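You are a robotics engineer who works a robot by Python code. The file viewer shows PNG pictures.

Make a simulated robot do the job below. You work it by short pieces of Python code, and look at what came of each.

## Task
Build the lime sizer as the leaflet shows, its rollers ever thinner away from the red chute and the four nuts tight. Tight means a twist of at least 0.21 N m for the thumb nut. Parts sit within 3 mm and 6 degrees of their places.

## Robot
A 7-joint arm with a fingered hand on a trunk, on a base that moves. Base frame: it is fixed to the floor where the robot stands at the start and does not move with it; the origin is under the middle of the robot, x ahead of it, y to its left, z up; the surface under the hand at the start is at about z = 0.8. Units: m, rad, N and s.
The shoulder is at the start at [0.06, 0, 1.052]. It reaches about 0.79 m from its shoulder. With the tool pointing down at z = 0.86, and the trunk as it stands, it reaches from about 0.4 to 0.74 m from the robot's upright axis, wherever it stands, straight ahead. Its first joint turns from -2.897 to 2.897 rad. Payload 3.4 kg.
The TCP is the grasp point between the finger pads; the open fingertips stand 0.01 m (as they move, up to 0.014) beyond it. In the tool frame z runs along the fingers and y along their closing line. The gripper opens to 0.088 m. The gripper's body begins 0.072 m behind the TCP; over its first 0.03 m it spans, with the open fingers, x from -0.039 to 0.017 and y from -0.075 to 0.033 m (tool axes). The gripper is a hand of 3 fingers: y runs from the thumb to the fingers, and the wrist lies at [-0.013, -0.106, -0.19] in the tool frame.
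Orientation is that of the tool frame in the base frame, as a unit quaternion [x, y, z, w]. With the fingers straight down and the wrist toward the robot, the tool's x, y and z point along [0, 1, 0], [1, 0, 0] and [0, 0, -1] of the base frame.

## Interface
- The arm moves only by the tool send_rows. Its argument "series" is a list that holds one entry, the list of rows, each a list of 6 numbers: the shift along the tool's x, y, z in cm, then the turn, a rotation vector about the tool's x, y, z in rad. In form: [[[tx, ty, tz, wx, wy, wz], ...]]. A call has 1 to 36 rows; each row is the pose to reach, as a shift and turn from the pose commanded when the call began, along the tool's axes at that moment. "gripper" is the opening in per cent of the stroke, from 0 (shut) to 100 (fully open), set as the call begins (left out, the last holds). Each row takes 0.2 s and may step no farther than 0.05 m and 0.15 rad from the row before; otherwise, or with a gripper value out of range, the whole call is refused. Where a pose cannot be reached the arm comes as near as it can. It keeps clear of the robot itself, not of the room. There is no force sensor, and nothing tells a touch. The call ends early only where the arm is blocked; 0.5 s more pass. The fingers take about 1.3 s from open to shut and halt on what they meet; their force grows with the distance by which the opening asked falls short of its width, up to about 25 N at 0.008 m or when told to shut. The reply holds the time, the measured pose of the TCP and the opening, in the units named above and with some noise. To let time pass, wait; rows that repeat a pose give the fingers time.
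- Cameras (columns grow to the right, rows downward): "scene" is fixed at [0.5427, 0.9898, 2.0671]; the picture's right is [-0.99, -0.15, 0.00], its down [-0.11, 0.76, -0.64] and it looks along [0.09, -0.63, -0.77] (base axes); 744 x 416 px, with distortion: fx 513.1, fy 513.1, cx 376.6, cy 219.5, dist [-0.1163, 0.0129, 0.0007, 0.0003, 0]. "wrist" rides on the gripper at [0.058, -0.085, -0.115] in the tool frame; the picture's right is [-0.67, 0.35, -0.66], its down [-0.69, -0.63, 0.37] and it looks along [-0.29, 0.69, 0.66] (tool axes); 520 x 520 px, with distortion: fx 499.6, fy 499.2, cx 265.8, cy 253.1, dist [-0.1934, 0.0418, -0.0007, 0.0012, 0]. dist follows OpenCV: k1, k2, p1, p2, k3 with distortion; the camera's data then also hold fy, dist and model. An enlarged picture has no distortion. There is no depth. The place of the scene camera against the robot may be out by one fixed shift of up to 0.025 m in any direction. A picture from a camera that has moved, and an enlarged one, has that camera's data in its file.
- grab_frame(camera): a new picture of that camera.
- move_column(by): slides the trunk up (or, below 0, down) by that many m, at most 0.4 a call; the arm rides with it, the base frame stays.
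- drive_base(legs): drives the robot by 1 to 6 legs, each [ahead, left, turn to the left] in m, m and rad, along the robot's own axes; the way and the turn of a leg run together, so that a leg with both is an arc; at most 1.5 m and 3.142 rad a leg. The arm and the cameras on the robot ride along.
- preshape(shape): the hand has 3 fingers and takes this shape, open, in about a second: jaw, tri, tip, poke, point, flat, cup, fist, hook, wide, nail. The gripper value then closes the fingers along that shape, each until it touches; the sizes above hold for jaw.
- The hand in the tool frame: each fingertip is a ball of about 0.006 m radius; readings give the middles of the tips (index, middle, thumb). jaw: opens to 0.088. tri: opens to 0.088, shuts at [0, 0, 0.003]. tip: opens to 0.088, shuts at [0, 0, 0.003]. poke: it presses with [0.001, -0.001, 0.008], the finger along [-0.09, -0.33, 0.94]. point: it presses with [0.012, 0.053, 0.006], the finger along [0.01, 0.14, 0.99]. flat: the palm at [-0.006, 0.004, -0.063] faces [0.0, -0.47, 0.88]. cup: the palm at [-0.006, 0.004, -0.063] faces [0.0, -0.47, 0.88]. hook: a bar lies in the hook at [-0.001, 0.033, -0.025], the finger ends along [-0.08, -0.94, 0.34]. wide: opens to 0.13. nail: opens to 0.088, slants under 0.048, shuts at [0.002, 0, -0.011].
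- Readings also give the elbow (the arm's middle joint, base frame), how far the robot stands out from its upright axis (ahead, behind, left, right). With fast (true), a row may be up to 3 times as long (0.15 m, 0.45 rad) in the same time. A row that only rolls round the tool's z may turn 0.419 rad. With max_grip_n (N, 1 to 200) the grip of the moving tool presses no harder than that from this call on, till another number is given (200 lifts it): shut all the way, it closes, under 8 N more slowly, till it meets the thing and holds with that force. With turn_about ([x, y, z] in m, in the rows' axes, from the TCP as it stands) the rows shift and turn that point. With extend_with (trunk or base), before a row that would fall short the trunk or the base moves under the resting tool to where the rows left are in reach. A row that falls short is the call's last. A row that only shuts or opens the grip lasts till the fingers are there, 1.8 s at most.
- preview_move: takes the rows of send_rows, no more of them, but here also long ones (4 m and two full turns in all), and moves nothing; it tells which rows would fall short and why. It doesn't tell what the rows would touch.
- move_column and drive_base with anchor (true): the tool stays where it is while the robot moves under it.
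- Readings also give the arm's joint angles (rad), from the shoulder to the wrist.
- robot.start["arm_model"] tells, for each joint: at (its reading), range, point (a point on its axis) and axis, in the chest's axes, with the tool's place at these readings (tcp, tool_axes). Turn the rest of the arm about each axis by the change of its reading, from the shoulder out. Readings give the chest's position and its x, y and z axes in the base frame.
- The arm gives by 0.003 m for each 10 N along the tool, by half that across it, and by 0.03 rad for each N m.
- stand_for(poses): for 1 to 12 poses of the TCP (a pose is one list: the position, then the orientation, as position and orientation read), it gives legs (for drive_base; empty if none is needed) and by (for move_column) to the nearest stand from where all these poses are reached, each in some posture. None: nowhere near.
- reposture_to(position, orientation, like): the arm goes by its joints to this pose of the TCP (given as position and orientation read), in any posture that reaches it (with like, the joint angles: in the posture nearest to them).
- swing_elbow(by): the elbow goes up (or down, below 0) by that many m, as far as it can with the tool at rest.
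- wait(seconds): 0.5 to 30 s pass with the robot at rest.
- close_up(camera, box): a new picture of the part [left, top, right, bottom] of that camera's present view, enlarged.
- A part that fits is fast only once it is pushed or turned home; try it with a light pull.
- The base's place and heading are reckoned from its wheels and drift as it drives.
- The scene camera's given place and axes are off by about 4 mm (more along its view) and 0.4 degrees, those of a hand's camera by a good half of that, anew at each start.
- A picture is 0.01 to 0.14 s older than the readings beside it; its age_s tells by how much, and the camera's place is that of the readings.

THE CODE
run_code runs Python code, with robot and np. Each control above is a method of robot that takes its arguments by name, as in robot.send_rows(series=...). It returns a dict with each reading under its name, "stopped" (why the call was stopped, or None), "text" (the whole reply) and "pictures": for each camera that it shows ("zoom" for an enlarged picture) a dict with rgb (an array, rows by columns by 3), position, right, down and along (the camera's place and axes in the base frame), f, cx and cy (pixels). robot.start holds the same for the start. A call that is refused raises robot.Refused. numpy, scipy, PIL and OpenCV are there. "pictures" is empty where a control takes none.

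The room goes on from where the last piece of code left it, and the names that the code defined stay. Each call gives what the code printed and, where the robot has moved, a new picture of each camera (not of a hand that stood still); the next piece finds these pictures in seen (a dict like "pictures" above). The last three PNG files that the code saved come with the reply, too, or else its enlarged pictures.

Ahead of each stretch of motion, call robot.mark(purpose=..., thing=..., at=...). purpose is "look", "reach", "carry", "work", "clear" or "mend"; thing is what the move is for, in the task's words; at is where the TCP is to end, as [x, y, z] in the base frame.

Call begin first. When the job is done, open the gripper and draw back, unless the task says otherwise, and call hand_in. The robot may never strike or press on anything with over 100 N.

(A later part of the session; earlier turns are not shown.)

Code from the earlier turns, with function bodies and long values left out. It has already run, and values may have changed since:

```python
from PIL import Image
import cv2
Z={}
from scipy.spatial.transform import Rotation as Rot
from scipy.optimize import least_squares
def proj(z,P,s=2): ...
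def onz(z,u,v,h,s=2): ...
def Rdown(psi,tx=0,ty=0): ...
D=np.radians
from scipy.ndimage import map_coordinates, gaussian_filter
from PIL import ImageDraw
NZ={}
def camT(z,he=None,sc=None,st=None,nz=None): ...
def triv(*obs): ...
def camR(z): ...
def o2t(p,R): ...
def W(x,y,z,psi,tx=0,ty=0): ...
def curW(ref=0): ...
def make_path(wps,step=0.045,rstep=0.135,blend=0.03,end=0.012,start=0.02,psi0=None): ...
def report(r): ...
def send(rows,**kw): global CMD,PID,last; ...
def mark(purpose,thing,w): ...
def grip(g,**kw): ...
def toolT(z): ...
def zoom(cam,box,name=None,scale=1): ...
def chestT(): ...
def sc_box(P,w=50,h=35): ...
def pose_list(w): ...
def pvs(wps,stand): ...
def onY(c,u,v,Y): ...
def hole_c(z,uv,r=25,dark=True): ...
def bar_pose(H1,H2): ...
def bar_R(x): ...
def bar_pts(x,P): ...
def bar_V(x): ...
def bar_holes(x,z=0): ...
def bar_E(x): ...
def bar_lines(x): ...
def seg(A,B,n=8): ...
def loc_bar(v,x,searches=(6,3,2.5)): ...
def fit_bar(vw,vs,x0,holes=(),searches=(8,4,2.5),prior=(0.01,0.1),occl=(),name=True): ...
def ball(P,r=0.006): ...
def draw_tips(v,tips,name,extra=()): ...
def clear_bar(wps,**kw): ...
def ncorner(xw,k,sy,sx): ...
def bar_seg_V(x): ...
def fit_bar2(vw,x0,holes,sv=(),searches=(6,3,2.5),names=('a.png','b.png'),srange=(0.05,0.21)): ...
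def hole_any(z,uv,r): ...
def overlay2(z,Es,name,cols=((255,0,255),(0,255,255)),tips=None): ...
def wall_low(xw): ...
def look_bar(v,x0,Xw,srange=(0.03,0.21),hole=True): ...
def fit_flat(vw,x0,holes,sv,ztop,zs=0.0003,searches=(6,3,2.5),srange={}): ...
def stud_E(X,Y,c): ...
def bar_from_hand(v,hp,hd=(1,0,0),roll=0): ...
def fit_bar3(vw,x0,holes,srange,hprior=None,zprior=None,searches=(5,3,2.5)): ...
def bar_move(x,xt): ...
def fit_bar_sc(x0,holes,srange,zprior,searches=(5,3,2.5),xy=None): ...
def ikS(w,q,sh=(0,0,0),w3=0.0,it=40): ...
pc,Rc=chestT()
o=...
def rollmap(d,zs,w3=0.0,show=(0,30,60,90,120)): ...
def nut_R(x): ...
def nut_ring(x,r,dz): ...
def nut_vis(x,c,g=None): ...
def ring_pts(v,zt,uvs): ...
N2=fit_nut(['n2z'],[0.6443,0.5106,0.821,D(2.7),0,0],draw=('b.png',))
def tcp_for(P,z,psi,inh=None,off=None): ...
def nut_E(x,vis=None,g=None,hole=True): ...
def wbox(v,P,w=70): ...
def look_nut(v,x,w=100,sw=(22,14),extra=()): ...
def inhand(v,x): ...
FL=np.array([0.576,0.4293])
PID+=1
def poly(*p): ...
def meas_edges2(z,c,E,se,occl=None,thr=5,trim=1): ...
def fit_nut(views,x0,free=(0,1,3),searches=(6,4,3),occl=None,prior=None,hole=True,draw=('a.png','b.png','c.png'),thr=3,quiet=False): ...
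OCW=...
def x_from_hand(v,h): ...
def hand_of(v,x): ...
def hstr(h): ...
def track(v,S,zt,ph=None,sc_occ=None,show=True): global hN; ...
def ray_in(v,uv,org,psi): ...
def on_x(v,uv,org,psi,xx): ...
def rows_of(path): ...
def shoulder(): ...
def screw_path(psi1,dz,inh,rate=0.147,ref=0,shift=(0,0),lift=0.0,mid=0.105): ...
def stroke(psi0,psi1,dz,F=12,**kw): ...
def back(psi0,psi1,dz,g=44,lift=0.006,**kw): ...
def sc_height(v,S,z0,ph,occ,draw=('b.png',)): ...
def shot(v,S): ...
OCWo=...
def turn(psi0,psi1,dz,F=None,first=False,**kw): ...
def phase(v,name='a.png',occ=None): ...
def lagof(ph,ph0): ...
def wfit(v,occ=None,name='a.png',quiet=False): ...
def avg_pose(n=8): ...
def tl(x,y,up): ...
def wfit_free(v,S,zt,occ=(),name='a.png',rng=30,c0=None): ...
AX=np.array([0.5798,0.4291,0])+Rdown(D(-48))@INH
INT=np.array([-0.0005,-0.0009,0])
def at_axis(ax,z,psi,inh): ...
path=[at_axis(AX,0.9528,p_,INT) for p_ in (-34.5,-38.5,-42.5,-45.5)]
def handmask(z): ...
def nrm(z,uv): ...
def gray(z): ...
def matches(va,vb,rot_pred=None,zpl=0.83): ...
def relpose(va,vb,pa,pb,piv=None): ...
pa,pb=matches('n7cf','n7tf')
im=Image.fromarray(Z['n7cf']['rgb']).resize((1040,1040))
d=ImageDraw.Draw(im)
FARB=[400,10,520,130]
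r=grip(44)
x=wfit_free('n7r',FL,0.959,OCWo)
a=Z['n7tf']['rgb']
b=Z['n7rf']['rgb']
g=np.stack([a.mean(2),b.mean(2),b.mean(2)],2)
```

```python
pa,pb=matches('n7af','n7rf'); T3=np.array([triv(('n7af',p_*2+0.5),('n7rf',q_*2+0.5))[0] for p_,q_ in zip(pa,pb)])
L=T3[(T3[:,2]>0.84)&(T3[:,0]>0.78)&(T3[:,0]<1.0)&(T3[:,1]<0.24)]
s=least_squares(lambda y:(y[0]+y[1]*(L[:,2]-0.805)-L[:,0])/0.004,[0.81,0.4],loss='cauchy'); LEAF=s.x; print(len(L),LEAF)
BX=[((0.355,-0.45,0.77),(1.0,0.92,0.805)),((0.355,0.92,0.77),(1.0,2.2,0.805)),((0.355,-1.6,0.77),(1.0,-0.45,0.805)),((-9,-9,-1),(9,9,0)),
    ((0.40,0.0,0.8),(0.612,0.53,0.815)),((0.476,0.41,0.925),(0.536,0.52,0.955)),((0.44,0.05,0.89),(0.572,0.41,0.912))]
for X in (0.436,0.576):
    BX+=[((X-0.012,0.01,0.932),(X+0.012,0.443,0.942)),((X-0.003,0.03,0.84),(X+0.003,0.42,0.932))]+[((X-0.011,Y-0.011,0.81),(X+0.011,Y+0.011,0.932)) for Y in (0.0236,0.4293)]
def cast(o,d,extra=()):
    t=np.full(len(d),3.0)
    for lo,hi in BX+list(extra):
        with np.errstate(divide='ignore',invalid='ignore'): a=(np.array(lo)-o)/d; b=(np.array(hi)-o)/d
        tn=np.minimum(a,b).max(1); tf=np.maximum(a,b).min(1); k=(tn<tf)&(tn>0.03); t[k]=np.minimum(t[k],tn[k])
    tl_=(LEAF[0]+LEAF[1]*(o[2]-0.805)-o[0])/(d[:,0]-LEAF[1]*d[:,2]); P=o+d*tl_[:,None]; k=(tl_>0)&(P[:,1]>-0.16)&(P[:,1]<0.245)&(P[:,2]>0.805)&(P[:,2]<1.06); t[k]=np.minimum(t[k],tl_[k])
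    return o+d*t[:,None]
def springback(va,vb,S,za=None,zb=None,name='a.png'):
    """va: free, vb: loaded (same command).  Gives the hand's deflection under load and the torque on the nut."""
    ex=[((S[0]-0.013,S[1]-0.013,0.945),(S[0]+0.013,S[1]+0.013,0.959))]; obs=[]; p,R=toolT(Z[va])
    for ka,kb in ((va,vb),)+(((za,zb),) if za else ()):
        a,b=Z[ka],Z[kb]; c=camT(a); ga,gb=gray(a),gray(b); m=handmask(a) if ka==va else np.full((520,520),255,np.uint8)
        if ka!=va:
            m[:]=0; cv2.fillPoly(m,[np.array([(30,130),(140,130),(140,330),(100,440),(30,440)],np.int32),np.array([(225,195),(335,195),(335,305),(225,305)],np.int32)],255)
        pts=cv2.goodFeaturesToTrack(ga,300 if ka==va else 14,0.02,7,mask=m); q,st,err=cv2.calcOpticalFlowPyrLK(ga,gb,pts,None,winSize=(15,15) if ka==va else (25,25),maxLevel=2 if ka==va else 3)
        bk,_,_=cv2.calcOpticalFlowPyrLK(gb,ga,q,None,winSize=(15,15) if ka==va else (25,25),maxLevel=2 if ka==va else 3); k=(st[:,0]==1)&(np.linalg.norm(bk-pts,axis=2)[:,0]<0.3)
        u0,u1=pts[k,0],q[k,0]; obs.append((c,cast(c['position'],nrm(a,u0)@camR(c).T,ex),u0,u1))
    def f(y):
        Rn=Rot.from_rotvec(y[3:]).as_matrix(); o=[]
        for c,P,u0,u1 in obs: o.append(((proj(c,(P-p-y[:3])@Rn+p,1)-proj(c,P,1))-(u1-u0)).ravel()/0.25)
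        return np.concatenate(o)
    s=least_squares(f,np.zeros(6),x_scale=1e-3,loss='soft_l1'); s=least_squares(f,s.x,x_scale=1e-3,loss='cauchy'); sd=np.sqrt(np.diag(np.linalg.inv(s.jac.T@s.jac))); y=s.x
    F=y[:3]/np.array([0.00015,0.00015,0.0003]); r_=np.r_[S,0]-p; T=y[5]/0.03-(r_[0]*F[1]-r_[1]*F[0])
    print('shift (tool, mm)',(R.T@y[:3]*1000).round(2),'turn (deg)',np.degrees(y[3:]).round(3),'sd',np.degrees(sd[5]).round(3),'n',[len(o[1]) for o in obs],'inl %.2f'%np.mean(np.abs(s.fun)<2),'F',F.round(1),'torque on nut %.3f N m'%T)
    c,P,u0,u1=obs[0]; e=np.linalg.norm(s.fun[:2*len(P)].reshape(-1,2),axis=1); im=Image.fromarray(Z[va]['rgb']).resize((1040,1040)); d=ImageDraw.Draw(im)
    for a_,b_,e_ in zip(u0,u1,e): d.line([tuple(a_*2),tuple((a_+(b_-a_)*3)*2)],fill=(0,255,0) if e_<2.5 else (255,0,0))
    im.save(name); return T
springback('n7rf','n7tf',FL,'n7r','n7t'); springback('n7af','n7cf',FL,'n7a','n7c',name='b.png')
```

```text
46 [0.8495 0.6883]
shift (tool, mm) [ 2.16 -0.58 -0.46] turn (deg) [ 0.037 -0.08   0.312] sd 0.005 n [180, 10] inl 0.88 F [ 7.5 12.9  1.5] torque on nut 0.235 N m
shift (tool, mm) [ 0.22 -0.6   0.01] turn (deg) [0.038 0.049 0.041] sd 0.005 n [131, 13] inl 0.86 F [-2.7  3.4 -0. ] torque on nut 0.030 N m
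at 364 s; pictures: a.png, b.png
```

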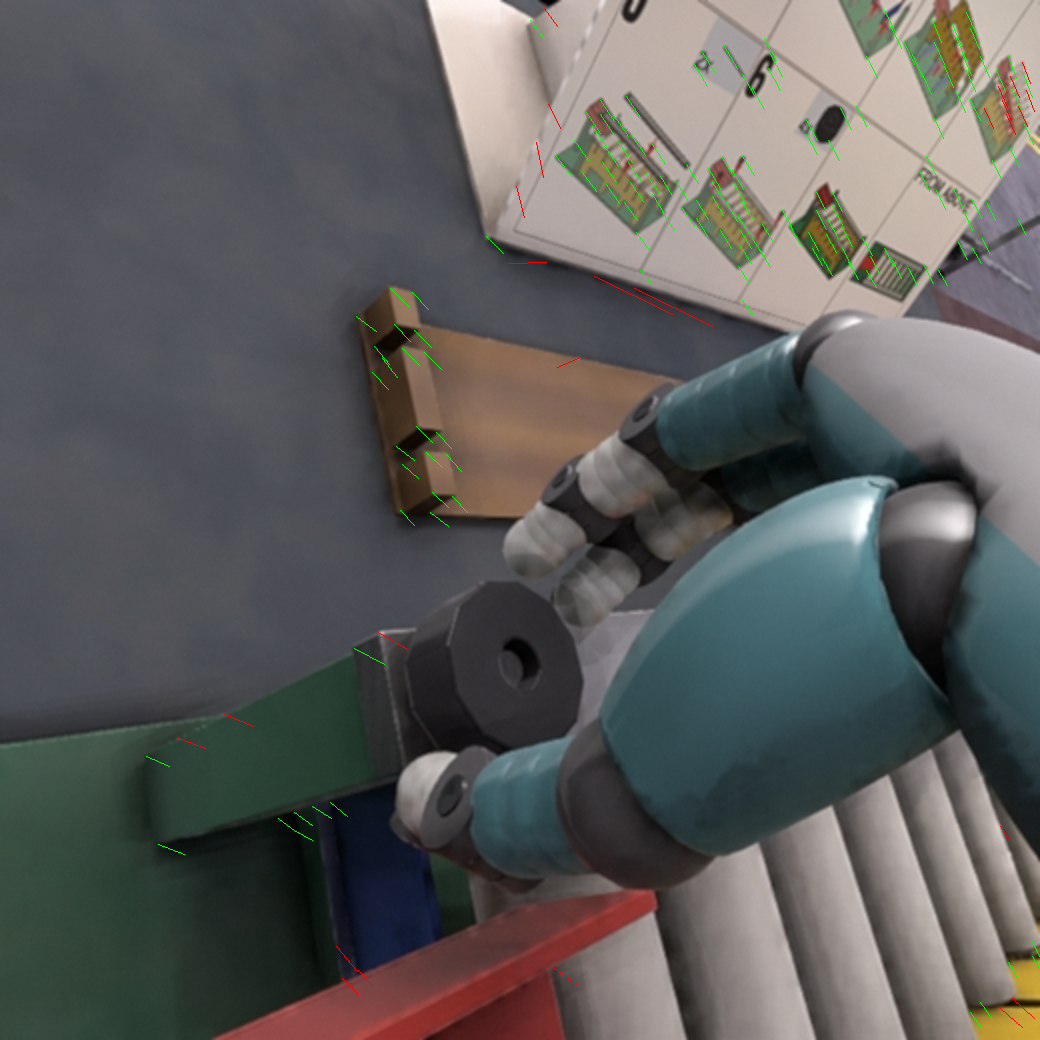

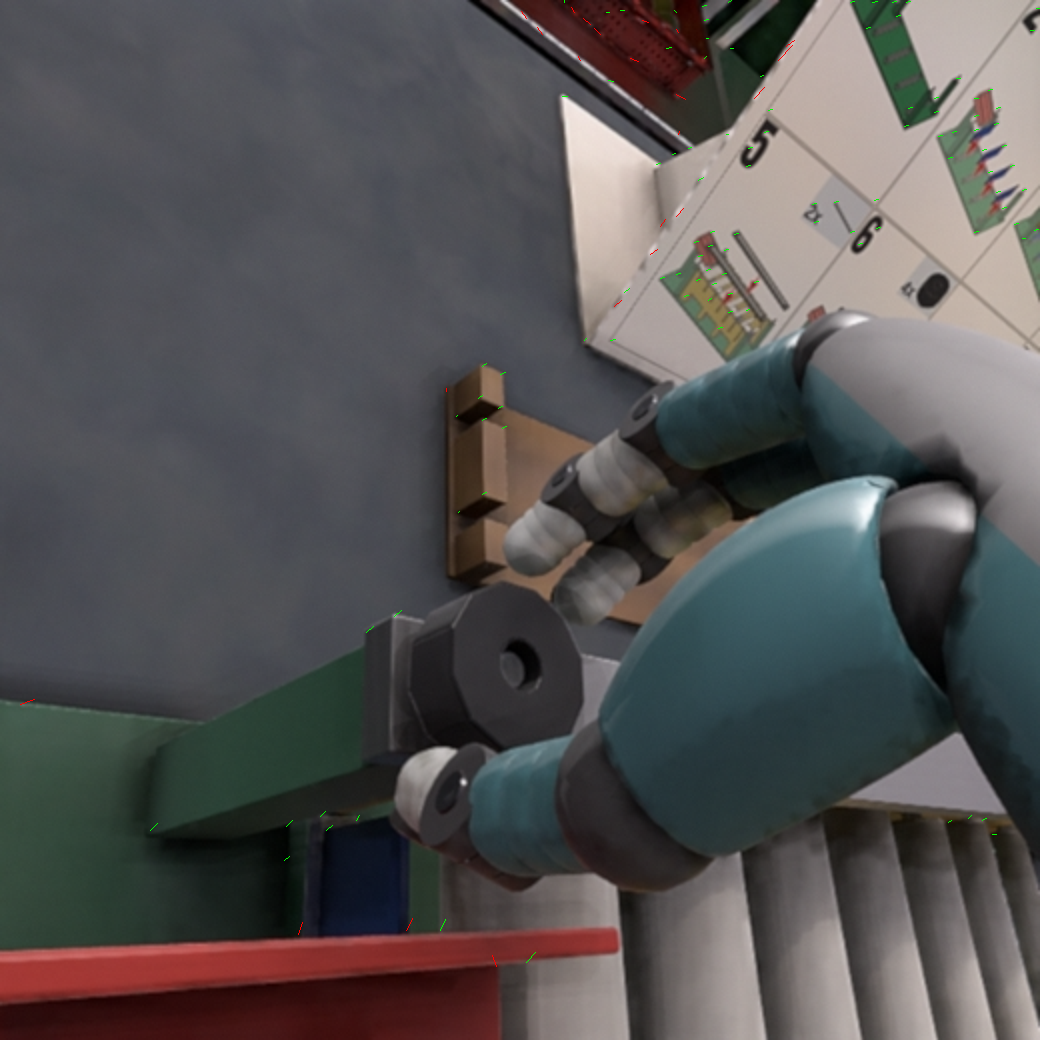

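```python
def about_thumb(th,n=4,yp=-0.0155,ref=None):
    c=curW(ref); pv_=np.array([0,yp,0]); ax=c[:3]+Rdown(c[3])@pv_
    return [np.r_[ax-Rdown(c[3]-D(th)*t)@pv_,c[3]-D(th)*t,0,0] for t in np.sin(np.linspace(0,1,n+1)[1:]*np.pi/2*0.8)/np.sin(np.pi/2*0.8)]
path=about_thumb(12,ref=-0.8)
mark('work','first thumb nut',path[-1])
r=send([[0]*6]+rows_of(path),gripper=0,max_grip_n=25); print(r['fingertips']); shot('n8t',FL); Z['n8tf']=zoom('wrist',[0,0,520,520])
x=wfit_free('n8t',FL,0.959,OCW); print(hstr(hand_of('n8t',x)))
```

```text
t 366.2 stopped None meas [0.5766 0.4279 0.9535] [-57.14  -0.35   0.09] cmd [0.576  0.426  0.9528] [-57.5   0.    0. ] gap 0.0187 q [-0.88, 0.468, -1.136, 1.777, -0.099, 0.716, 0.949] trunk 0.115
[[0.0079, 0.0147, 0.0026], [-0.0094, 0.0152, 0.0032], [-0.0008, -0.0177, 0.002]]
cam in tool [ 0.0585 -0.0861 -0.1136] [ 0.0002 -0.0015 -0.0012]
n8t [0.5765 0.4292 0.9584] world phase mod 30 13.2 score 0.079
in hand [ 0.5 -1.2 -6.4] axis [0.1 0.3] phase 19.7
at 366 s; pictures: scene, wrist, a.png
```

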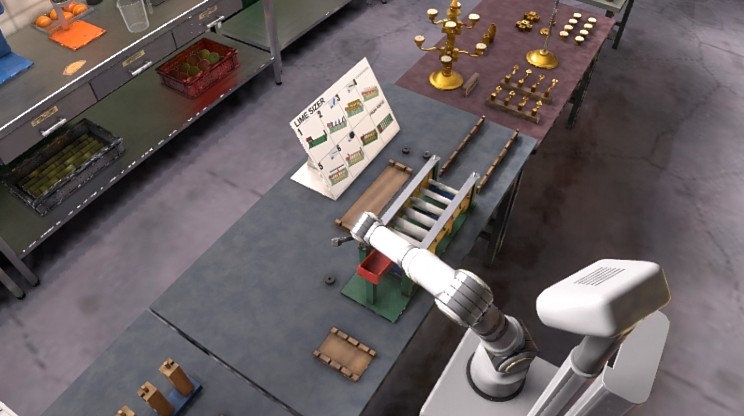

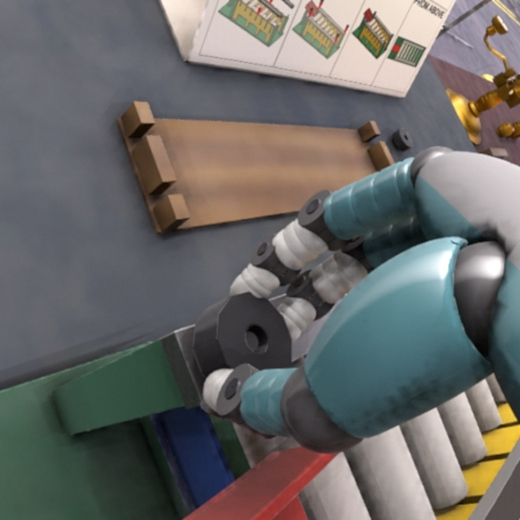

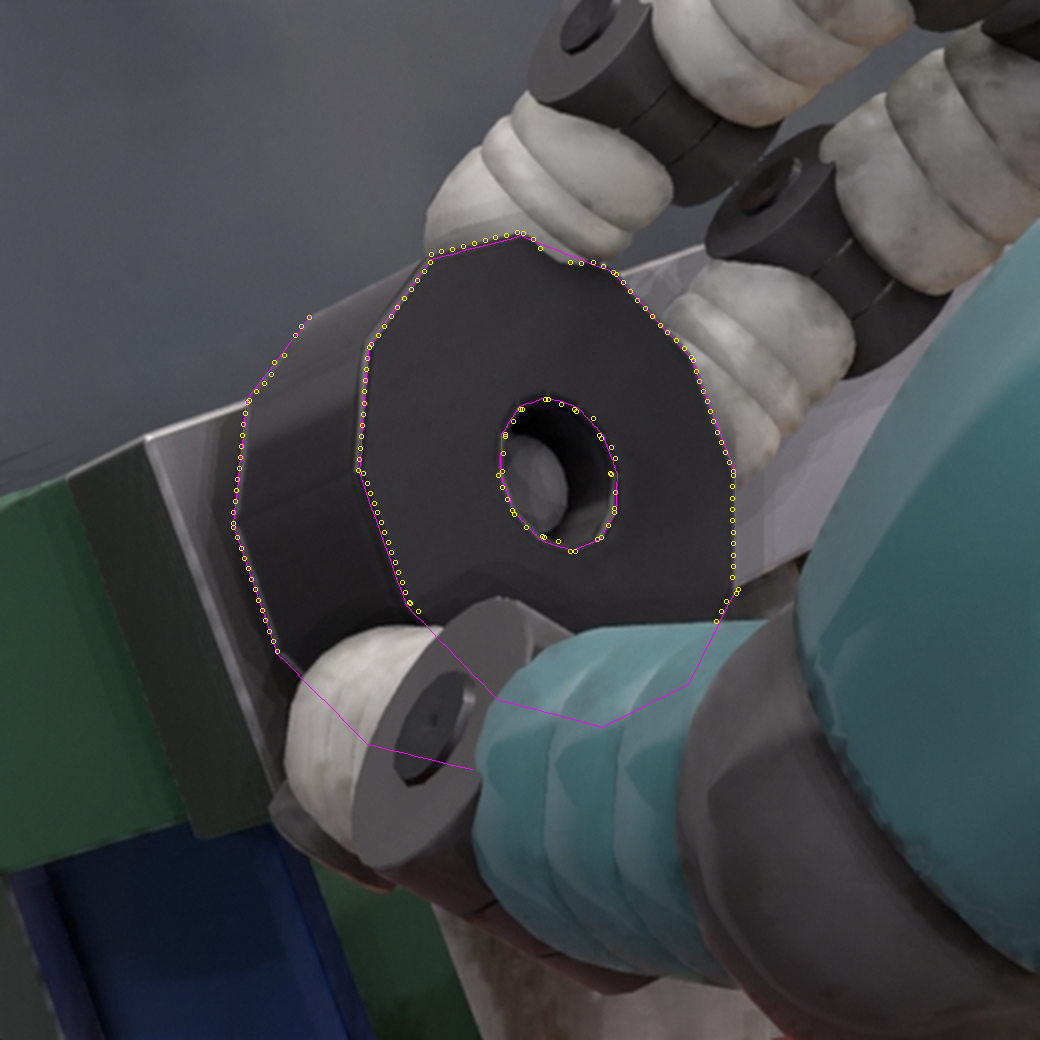

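```python
def setpose(v,w):
    """set the picture's pose correction so that its tool pose equals w"""
    z=Z[v]; NZ[z['pid']]=np.zeros(6); Rw=Rdown(*w[3:])
    def f(y):
        NZ[z['pid']]=y; p,R=toolT(z); return np.r_[p-w[:3],Rot.from_matrix(R@Rw.T).as_rotvec()]
    s=least_squares(f,np.zeros(6),x_scale=1e-3); NZ[z['pid']]=s.x
OFF4=W(-0.0007,0.0008,0.0003,0.2)
wa=at_axis(AX,0.9528,-31.5,INT)+OFF4; wr=at_axis(AX,0.9528,-45.5,INT)+OFF4; wt=curW(-1)+OFF4
setpose('n7af',wa); setpose('n7rf',wr); setpose('n8tf',wt)
def track_to(va,vb,u0,P):
    """warp b into a by the scene model, then LK"""
    a,b=Z[va],Z[vb]; ca,cb=camT(a),camT(b); out=[]; ga,gb=gray(a),gray(b)
    for u,X in zip(u0,P):
        gx,gy=np.meshgrid(np.arange(-16,17),np.arange(-16,17)); uu=np.c_[gx.ravel()+u[0],gy.ravel()+u[1]]; d=nrm(a,uu)@camR(ca).T
        Q=cast(ca['position'],d); t=np.linalg.norm(Q-ca['position'],axis=1); t0=np.linalg.norm(X-ca['position'])
        if np.ptp(t)>0.12*t0: Q=ca['position']+d*((X-ca['position'])@ca['along'])
        m=proj(cb,Q,1).astype(np.float32).reshape(33,33,2)
        if m[16,16].min()<10 or m[16,16].max()>510 or handmask(b)[int(m[16,16,1]),int(m[16,16,0])]==0: out.append([np.nan]*2); continue
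        wb=cv2.remap(gb,m[...,0],m[...,1],cv2.INTER_CUBIC,borderMode=cv2.BORDER_REPLICATE); wa_=cv2.getRectSubPix(ga,(17,17),(float(u[0]),float(u[1])))
        sc=cv2.matchTemplate(wb,wa_,cv2.TM_CCOEFF_NORMED); _,mx,_,(i,j)=cv2.minMaxLoc(sc)
        if mx<0.85 or min(i,j)<1 or max(i,j)>15: out.append([np.nan]*2); continue
        dx=0.5*(sc[j,i-1]-sc[j,i+1])/(sc[j,i-1]-2*sc[j,i]+sc[j,i+1]); dy=0.5*(sc[j-1,i]-sc[j+1,i])/(sc[j-1,i]-2*sc[j,i]+sc[j+1,i])
        out.append([map_coordinates(m[...,k],[[j+8+dy],[i+8+dx]],order=1)[0] for k in (0,1)])
    return np.array(out)
c=camT(Z['n7rf']); u0=cv2.goodFeaturesToTrack(gray(Z['n7rf']),400,0.015,5,mask=handmask(Z['n7rf']))[:,0]; P0=cast(c['position'],nrm(Z['n7rf'],u0)@camR(c).T)
ua=track_to('n7rf','n7af',u0,P0); ut=track_to('n7rf','n8tf',u0,P0); k=~np.isnan(ua[:,0])&~np.isnan(ut[:,0]); print(k.sum())
TR=[triv(('n7af',a_*2+0.5),('n7rf',b_*2+0.5)) for a_,b_ in zip(ua[k],u0[k])]; P=np.array([t[0] for t in TR])
ct=camT(Z['n8tf']); p,R=toolT(Z['n8tf'])
def f(y): return np.r_[(proj(ct,(P-p-y[:3])@Rot.from_rotvec(y[3:]).as_matrix()+p,1)-ut[k]).ravel()/0.4,y[3:5]/0.001,y[2]/0.0005]
s=least_squares(f,np.zeros(6),x_scale=1e-3,loss='soft_l1'); s=least_squares(f,s.x,x_scale=1e-3,loss='cauchy'); print((R.T@s.x[:3]*1000).round(2),np.degrees(s.x[3:]).round(3),np.degrees(np.sqrt(np.diag(np.linalg.inv(s.jac.T@s.jac)))[3:]).round(3),np.mean(np.abs(s.fun)<2))
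print(np.linalg.norm(P-ct['position'],axis=1).round(2))
```

```text
46
[ 2.23 -0.6   0.44] [-0.286 -0.003  0.256] [0.079 0.051 0.031] 0.8842105263157894
[0.36 0.16 0.35 0.46 0.48 0.45 0.35 0.36 0.49 0.34 0.48 0.34 0.49 0.49 0.36 0.47 0.49 0.48 0.46 0.36 0.27 0.48 0.46 0.47 0.47 0.48 0.35 0.27 0.47 0.48 0.36
 0.49 0.55 0.46 0.45 0.35 0.34 0.36 0.36 0.46 0.35 0.54 0.44 0.26 0.27 0.27]
at 366 s; pictures: none, as the robot has not moved
```

```python
r=robot.wait(seconds=1.0); last=r; PID+=1; report(r); print(r['fingertips'])
shot('n8w',FL); Z['n8wf']=zoom('wrist',[0,0,520,520])
springback('n8wf','n8tf',FL)
a=Z['n8t']['rgb']; b=Z['n8w']['rgb']
g=np.stack([a.mean(2),b.mean(2),b.mean(2)],2); Image.fromarray((255*(g/255)**0.7).astype(np.uint8)).resize((1040,1040),Image.LANCZOS).save('c.png')
```

```text
t 367.2 stopped None meas [0.5768 0.4279 0.9535] [-57.14  -0.35   0.09] cmd [0.576  0.426  0.9528] [-57.5   0.    0. ] gap 0.0183 q [-0.878, 0.468, -1.136, 1.777, -0.099, 0.716, 0.949] trunk 0.115
[[0.0067, 0.0164, 0.0029], [-0.0094, 0.0152, 0.0032], [-0.0008, -0.0177, 0.002]]
cam in tool [ 0.0584 -0.0861 -0.1137] [ 0.0007 -0.0014 -0.002 ]
shift (tool, mm) [-0.31 -0.13  0.09] turn (deg) [ 0.035 -0.004  0.039] sd 0.005 n [221] inl 0.95 F [-2.2 -0.4 -0.3] torque on nut 0.019 N m
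at 367 s; pictures: scene, wrist, a.png, c.png
```

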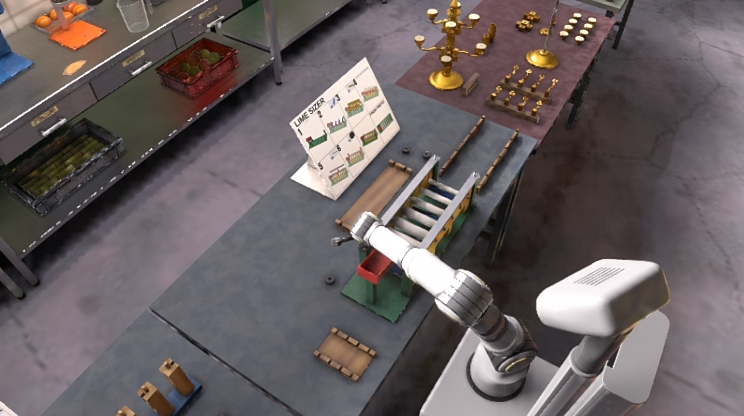

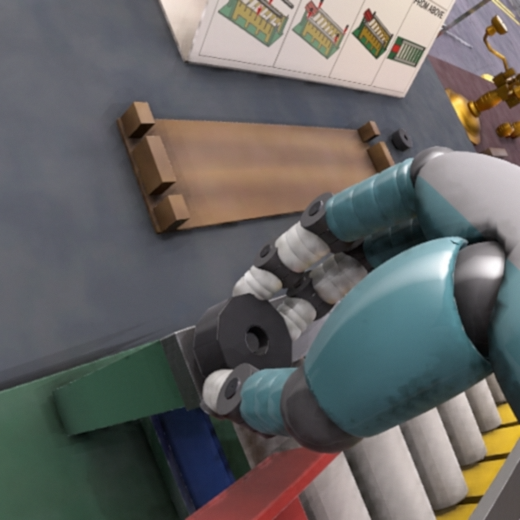

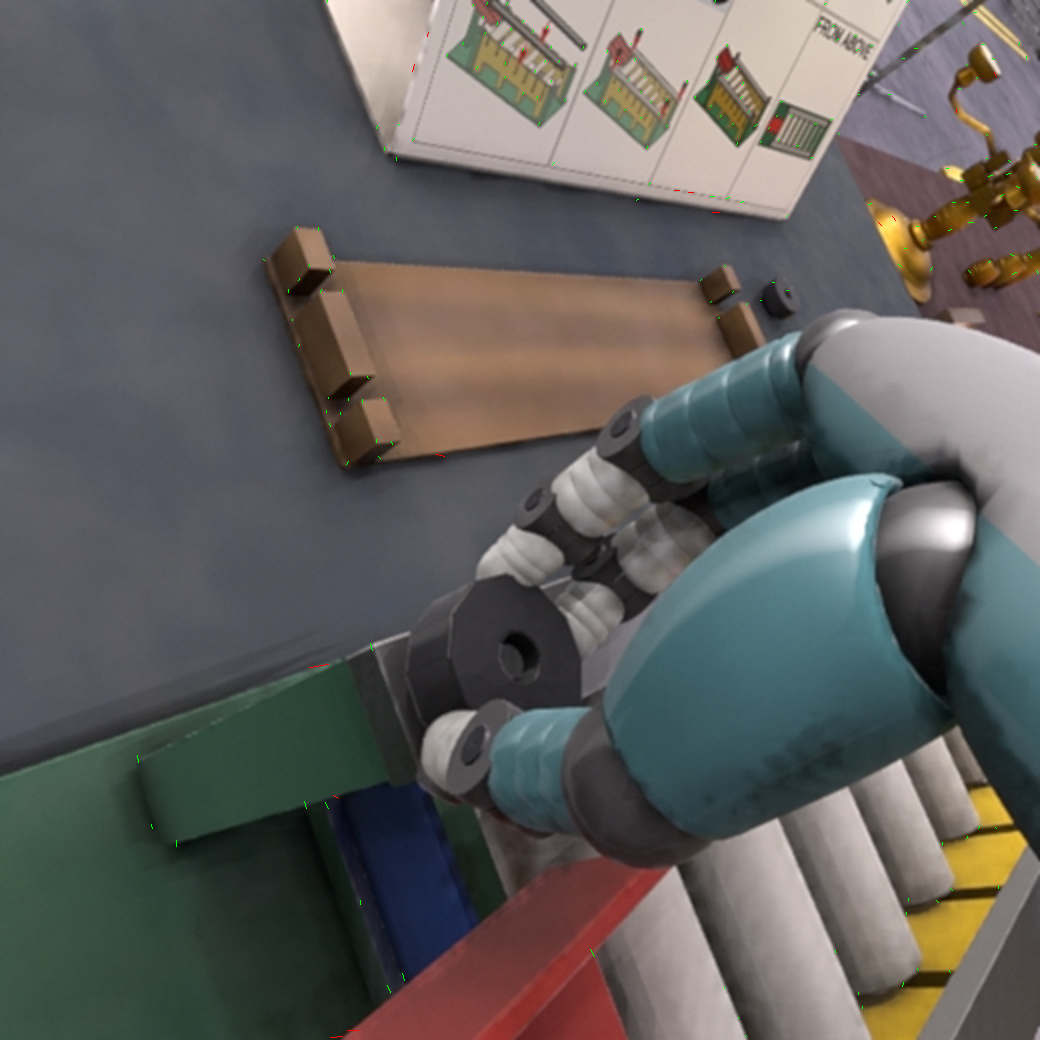

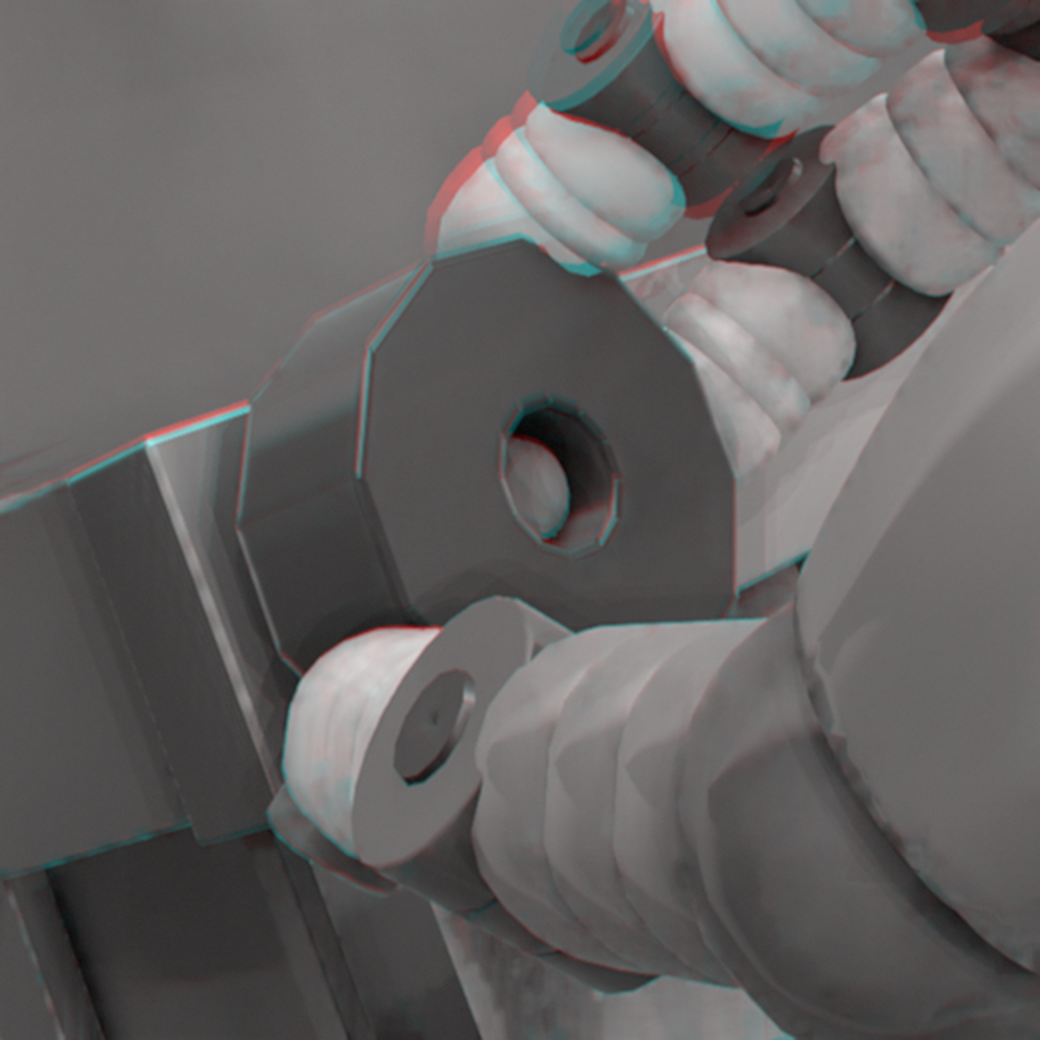

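```python
path=about_thumb(12,yp=-0.011,ref=-1.0)
mark('work','first thumb nut',path[-1])
r=send(rows_of(path)); print(r['fingertips']); shot('n9t',FL); Z['n9tf']=zoom('wrist',[0,0,520,520])
x=wfit_free('n9t',FL,0.959,OCW); print(hstr(hand_of('n9t',x)))
w=curW(-1)+OFF4; print('unloaded in hand would be',(Rdown(w[3]).T@(np.r_[FL,0.959]-w[:3])*1000).round(1), ' (n7r:',(Rdown(wr[3]).T@(np.r_[FL,0.959]-wr[:3])*1000).round(1),'seen -0.5 -2.2)')
```

```text
t 368.5 stopped None meas [0.5764 0.4276 0.9535] [-68.6   0.    0. ] cmd [0.574  0.425  0.9528] [-69.5   0.    0. ] gap 0.0179 q [-0.869, 0.569, -1.155, 1.693, -0.054, 0.855, 1.107] trunk 0.115
[[0.0085, 0.0152, 0.0029], [-0.0094, 0.0149, 0.0041], [-0.0021, -0.0185, 0.0017]]
cam in tool [ 0.0582 -0.0863 -0.1135] [ 0.0019 -0.0001  0.0021]
n9t [0.5765 0.4292 0.9585] world phase mod 30 11.0 score 0.078
in hand [ 0.7 -1.6 -6.5] axis [0.1 0.1] phase 10.4
unloaded in hand would be [ 3.8 -2.3 -5.9]  (n7r: [-1.  -1.7 -5.9] seen -0.5 -2.2)
at 369 s; pictures: scene, wrist, a.png
```

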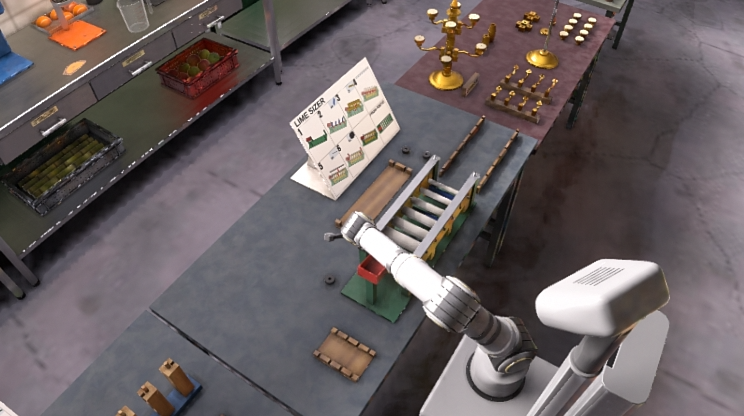

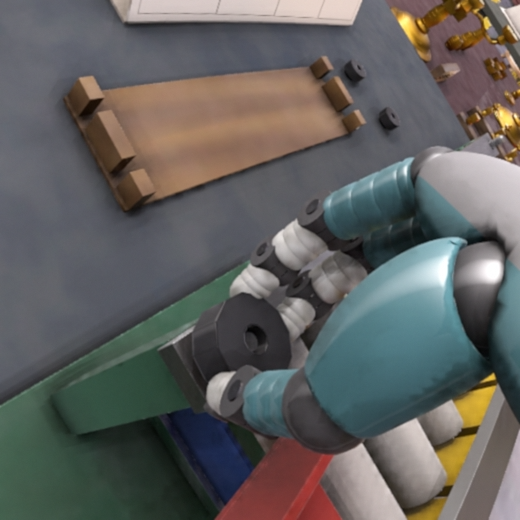

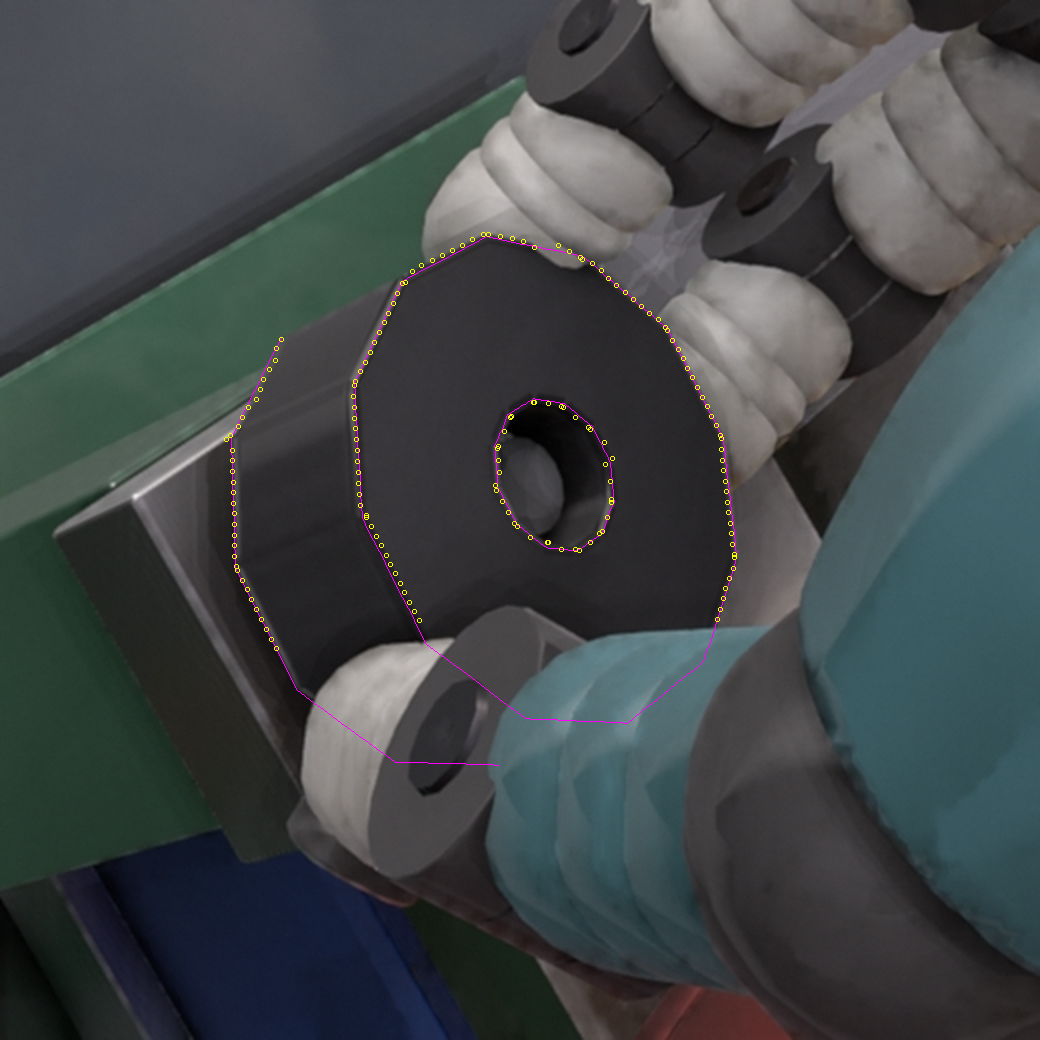

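```python
mark('clear','first thumb nut',curW(-1.2))
r=grip(50); shot('n9r',FL); Z['n9rf']=zoom('wrist',[0,0,520,520])
x=wfit_free('n9r',FL,0.959,OCWo,name='b.png'); print(hstr(hand_of('n9r',x)))
springback('n9rf','n9tf',FL,'n9r','n9t')
```

```text
t 369.9 stopped None meas [0.573  0.4242 0.9531] [-69.4    0.22  -0.12] cmd [0.574  0.425  0.9528] [-69.5   0.    0. ] gap 0.0432 q [-0.869, 0.569, -1.161, 1.696, -0.054, 0.862, 1.11] trunk 0.115
cam in tool [ 0.0578 -0.0875 -0.1148] [ 0.0015  0.0016 -0.0009]
n9r [0.5757 0.4289 0.9594] world phase mod 30 6.3 score 0.079
in hand [ 4.9 -2.5 -6.3] axis [-0.2 -0.1] phase 14.4
shift (tool, mm) [ 4.46 -1.36 -0.33] turn (deg) [-0.075 -0.246  0.695] sd 0.005 n [146, 9] inl 0.86 F [24.6 19.   1.1] torque on nut 0.437 N m
at 370 s; pictures: scene, wrist, b.png, a.png
```

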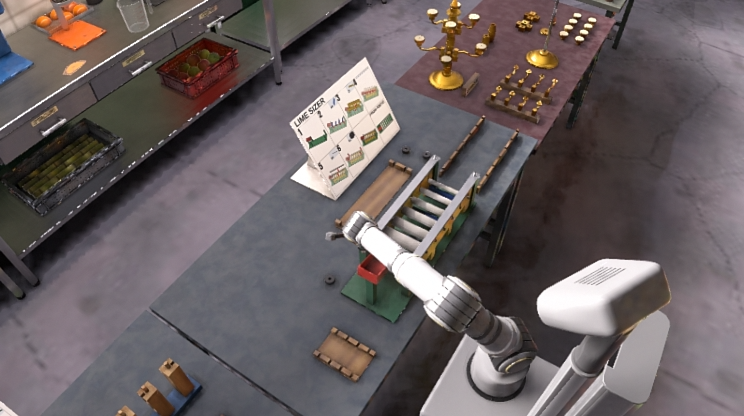

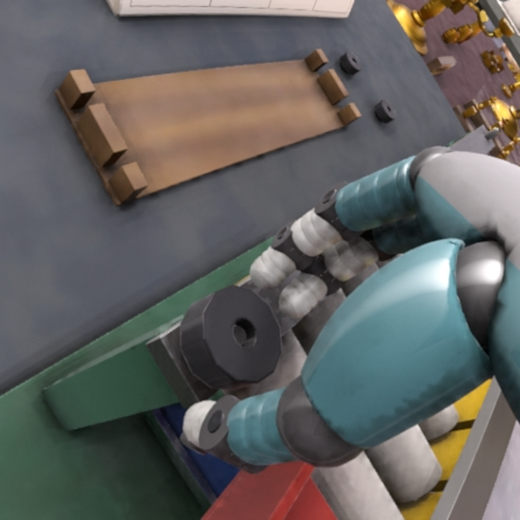

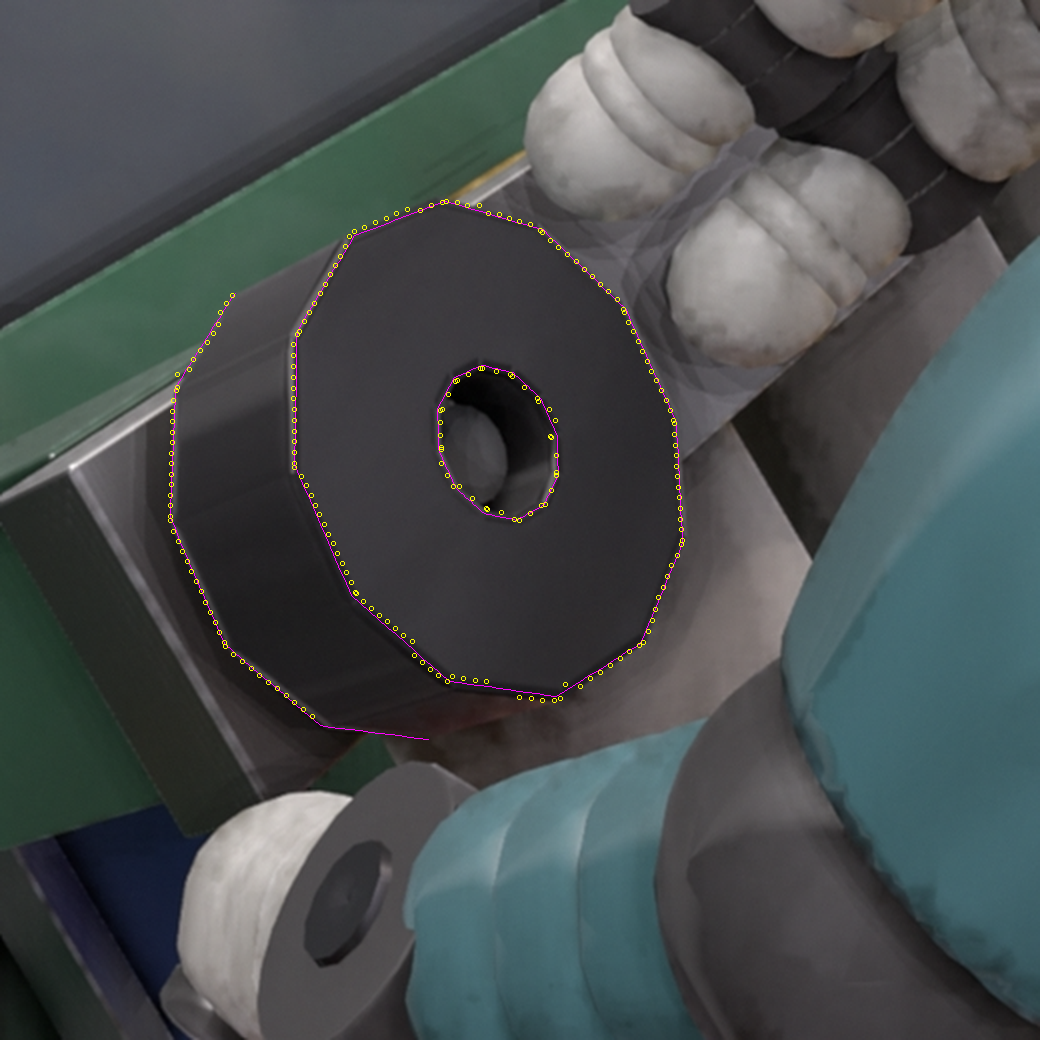

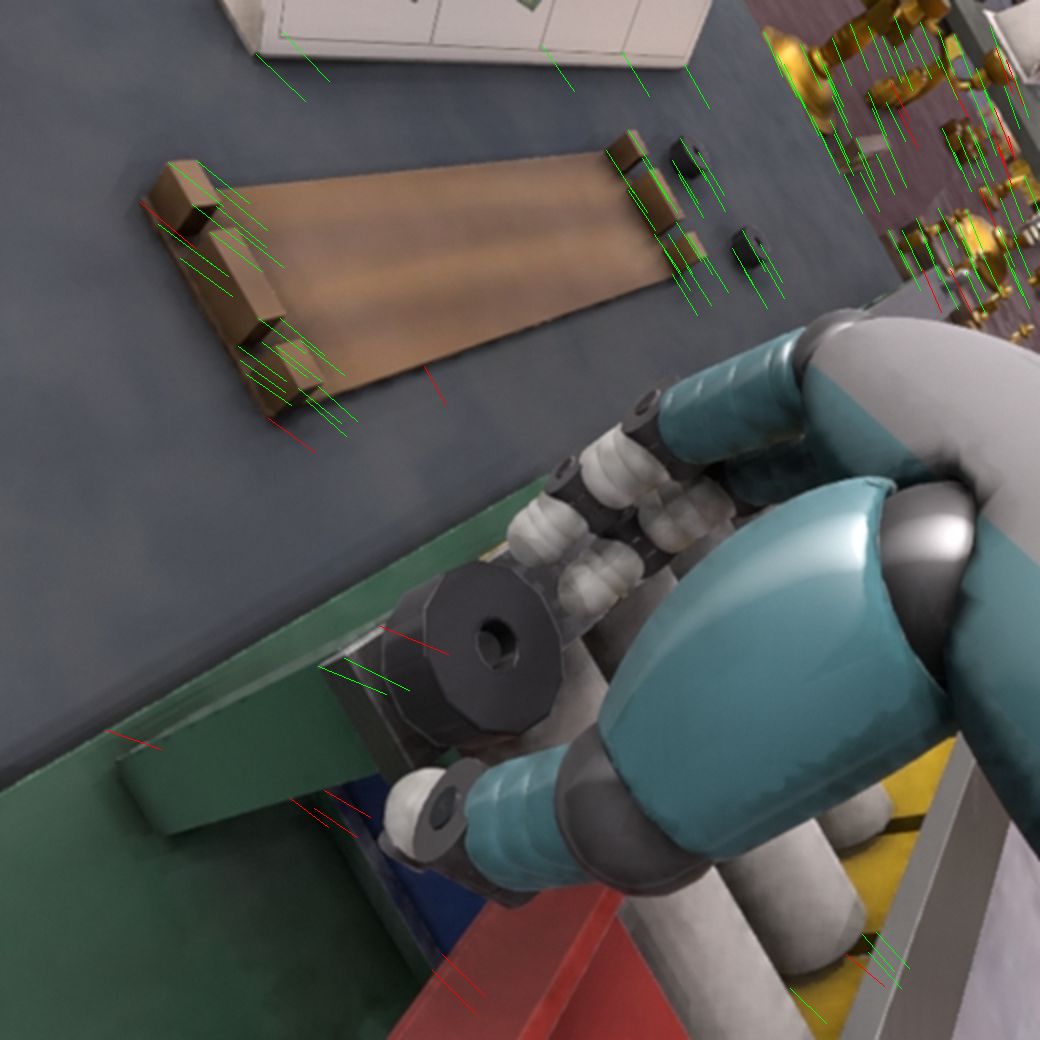

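```python
OFF=np.array([-0.0014,0.001,0.0003]); INH=np.array([-0.0020,-0.0012,0])
Z['n2z']=zoom('scene',sc_box(N2[:3]-[0,0,0.005],16,10)); N2=fit_nut(['n2z'],N2,draw=('b.png',)); print('plate corner',onz(camT(Z['n2z']),1065,775,0.815))
c=curW(-1.2); g=tcp_for(N2,0.8158,-73.3)
def descent(g): return [g+W(0,0,h,0) for h in (0.034,0.023,0.013,0.005,0)]
wps=[c+W(0,0,0.035,0),g+W(0,0,0.175,0),g+W(0,0,0.050,0)]
P=make_path(wps,blend=[0.02,0.04],end=0.022,start=0.012)+descent(g)
print(len(P),robot.preview_move(series=[rows_of(P)])['text']); print(np.array(P)[:,:3].round(3)); print(o2t(last['elbow'],np.eye(3))[0],shoulder())
o=ikS(g,last['joint angles'],w3=-1.1,it=100); pc,Rc=chestT(); print(o[0].round(2),(o[2]@Rc.T+pc).round(3))
```

```text
nut [0.6443 0.5105 0.821 ] [0.3 0.  0. ] rms 1.17 133
plate corner [0.5938 0.5273 0.815 ]
13 every row is in reach
fingertips at the last pose, as now bent (base frame): [[0.799, 0.152, 0.812], [0.785, 0.154, 0.812], [0.802, 0.209, 0.812]]
[[0.574 0.425 0.965]
 [0.577 0.428 0.982]
 [0.596 0.449 0.989]
 [0.625 0.483 0.989]
 [0.647 0.507 0.966]
 [0.648 0.509 0.922]
 [0.648 0.509 0.887]
 [0.648 0.509 0.866]
 [0.648 0.509 0.85 ]
 [0.648 0.509 0.838]
 [0.648 0.509 0.828]
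 [0.648 0.509 0.82 ]
 [0.648 0.509 0.816]]
[0.2399 0.6222 1.212 ] [0.1179 0.5273 1.0018]
Traceback (most recent call last):
  File "code209", line 8, in <module>
    o=ikS(g,last['joint angles'],w3=-1.1,it=100); pc,Rc=chestT(); print(o[0].round(2),(o[2]@Rc.T+pc).round(3))
  File "code167", line 2, in ikS
    pc,Rc=chestT(); return ik(Rc.T@(w[:3]-pc),Rc.T@Rdown(*w[3:]),np.array(q,float),it=it,w3=w3)
                           ~~^^^^^^^^^^^^^^^^^^^^^^^^^^^^^^^^^^^^^^^^^^^^^^^^^^^^^^^^^^^^^^^^^^
  File "code57", line 5, in ik
    pp,RR,pts,ax=fk(q,True)
                 ~~^^^^^^^^
  File "code9", line 21, in fk
    if full: return R@P0+t,R@R0,np.array(pts),np.array(ax)
                    ~^~~
ValueError: matmul: Input operand 1 has a mismatch in its core dimension 0, with gufunc signature (n?,k),(k,m?)->(n?,m?) (size 319 is different from 3)
at 370 s; pictures: scene, wrist, b.png
```

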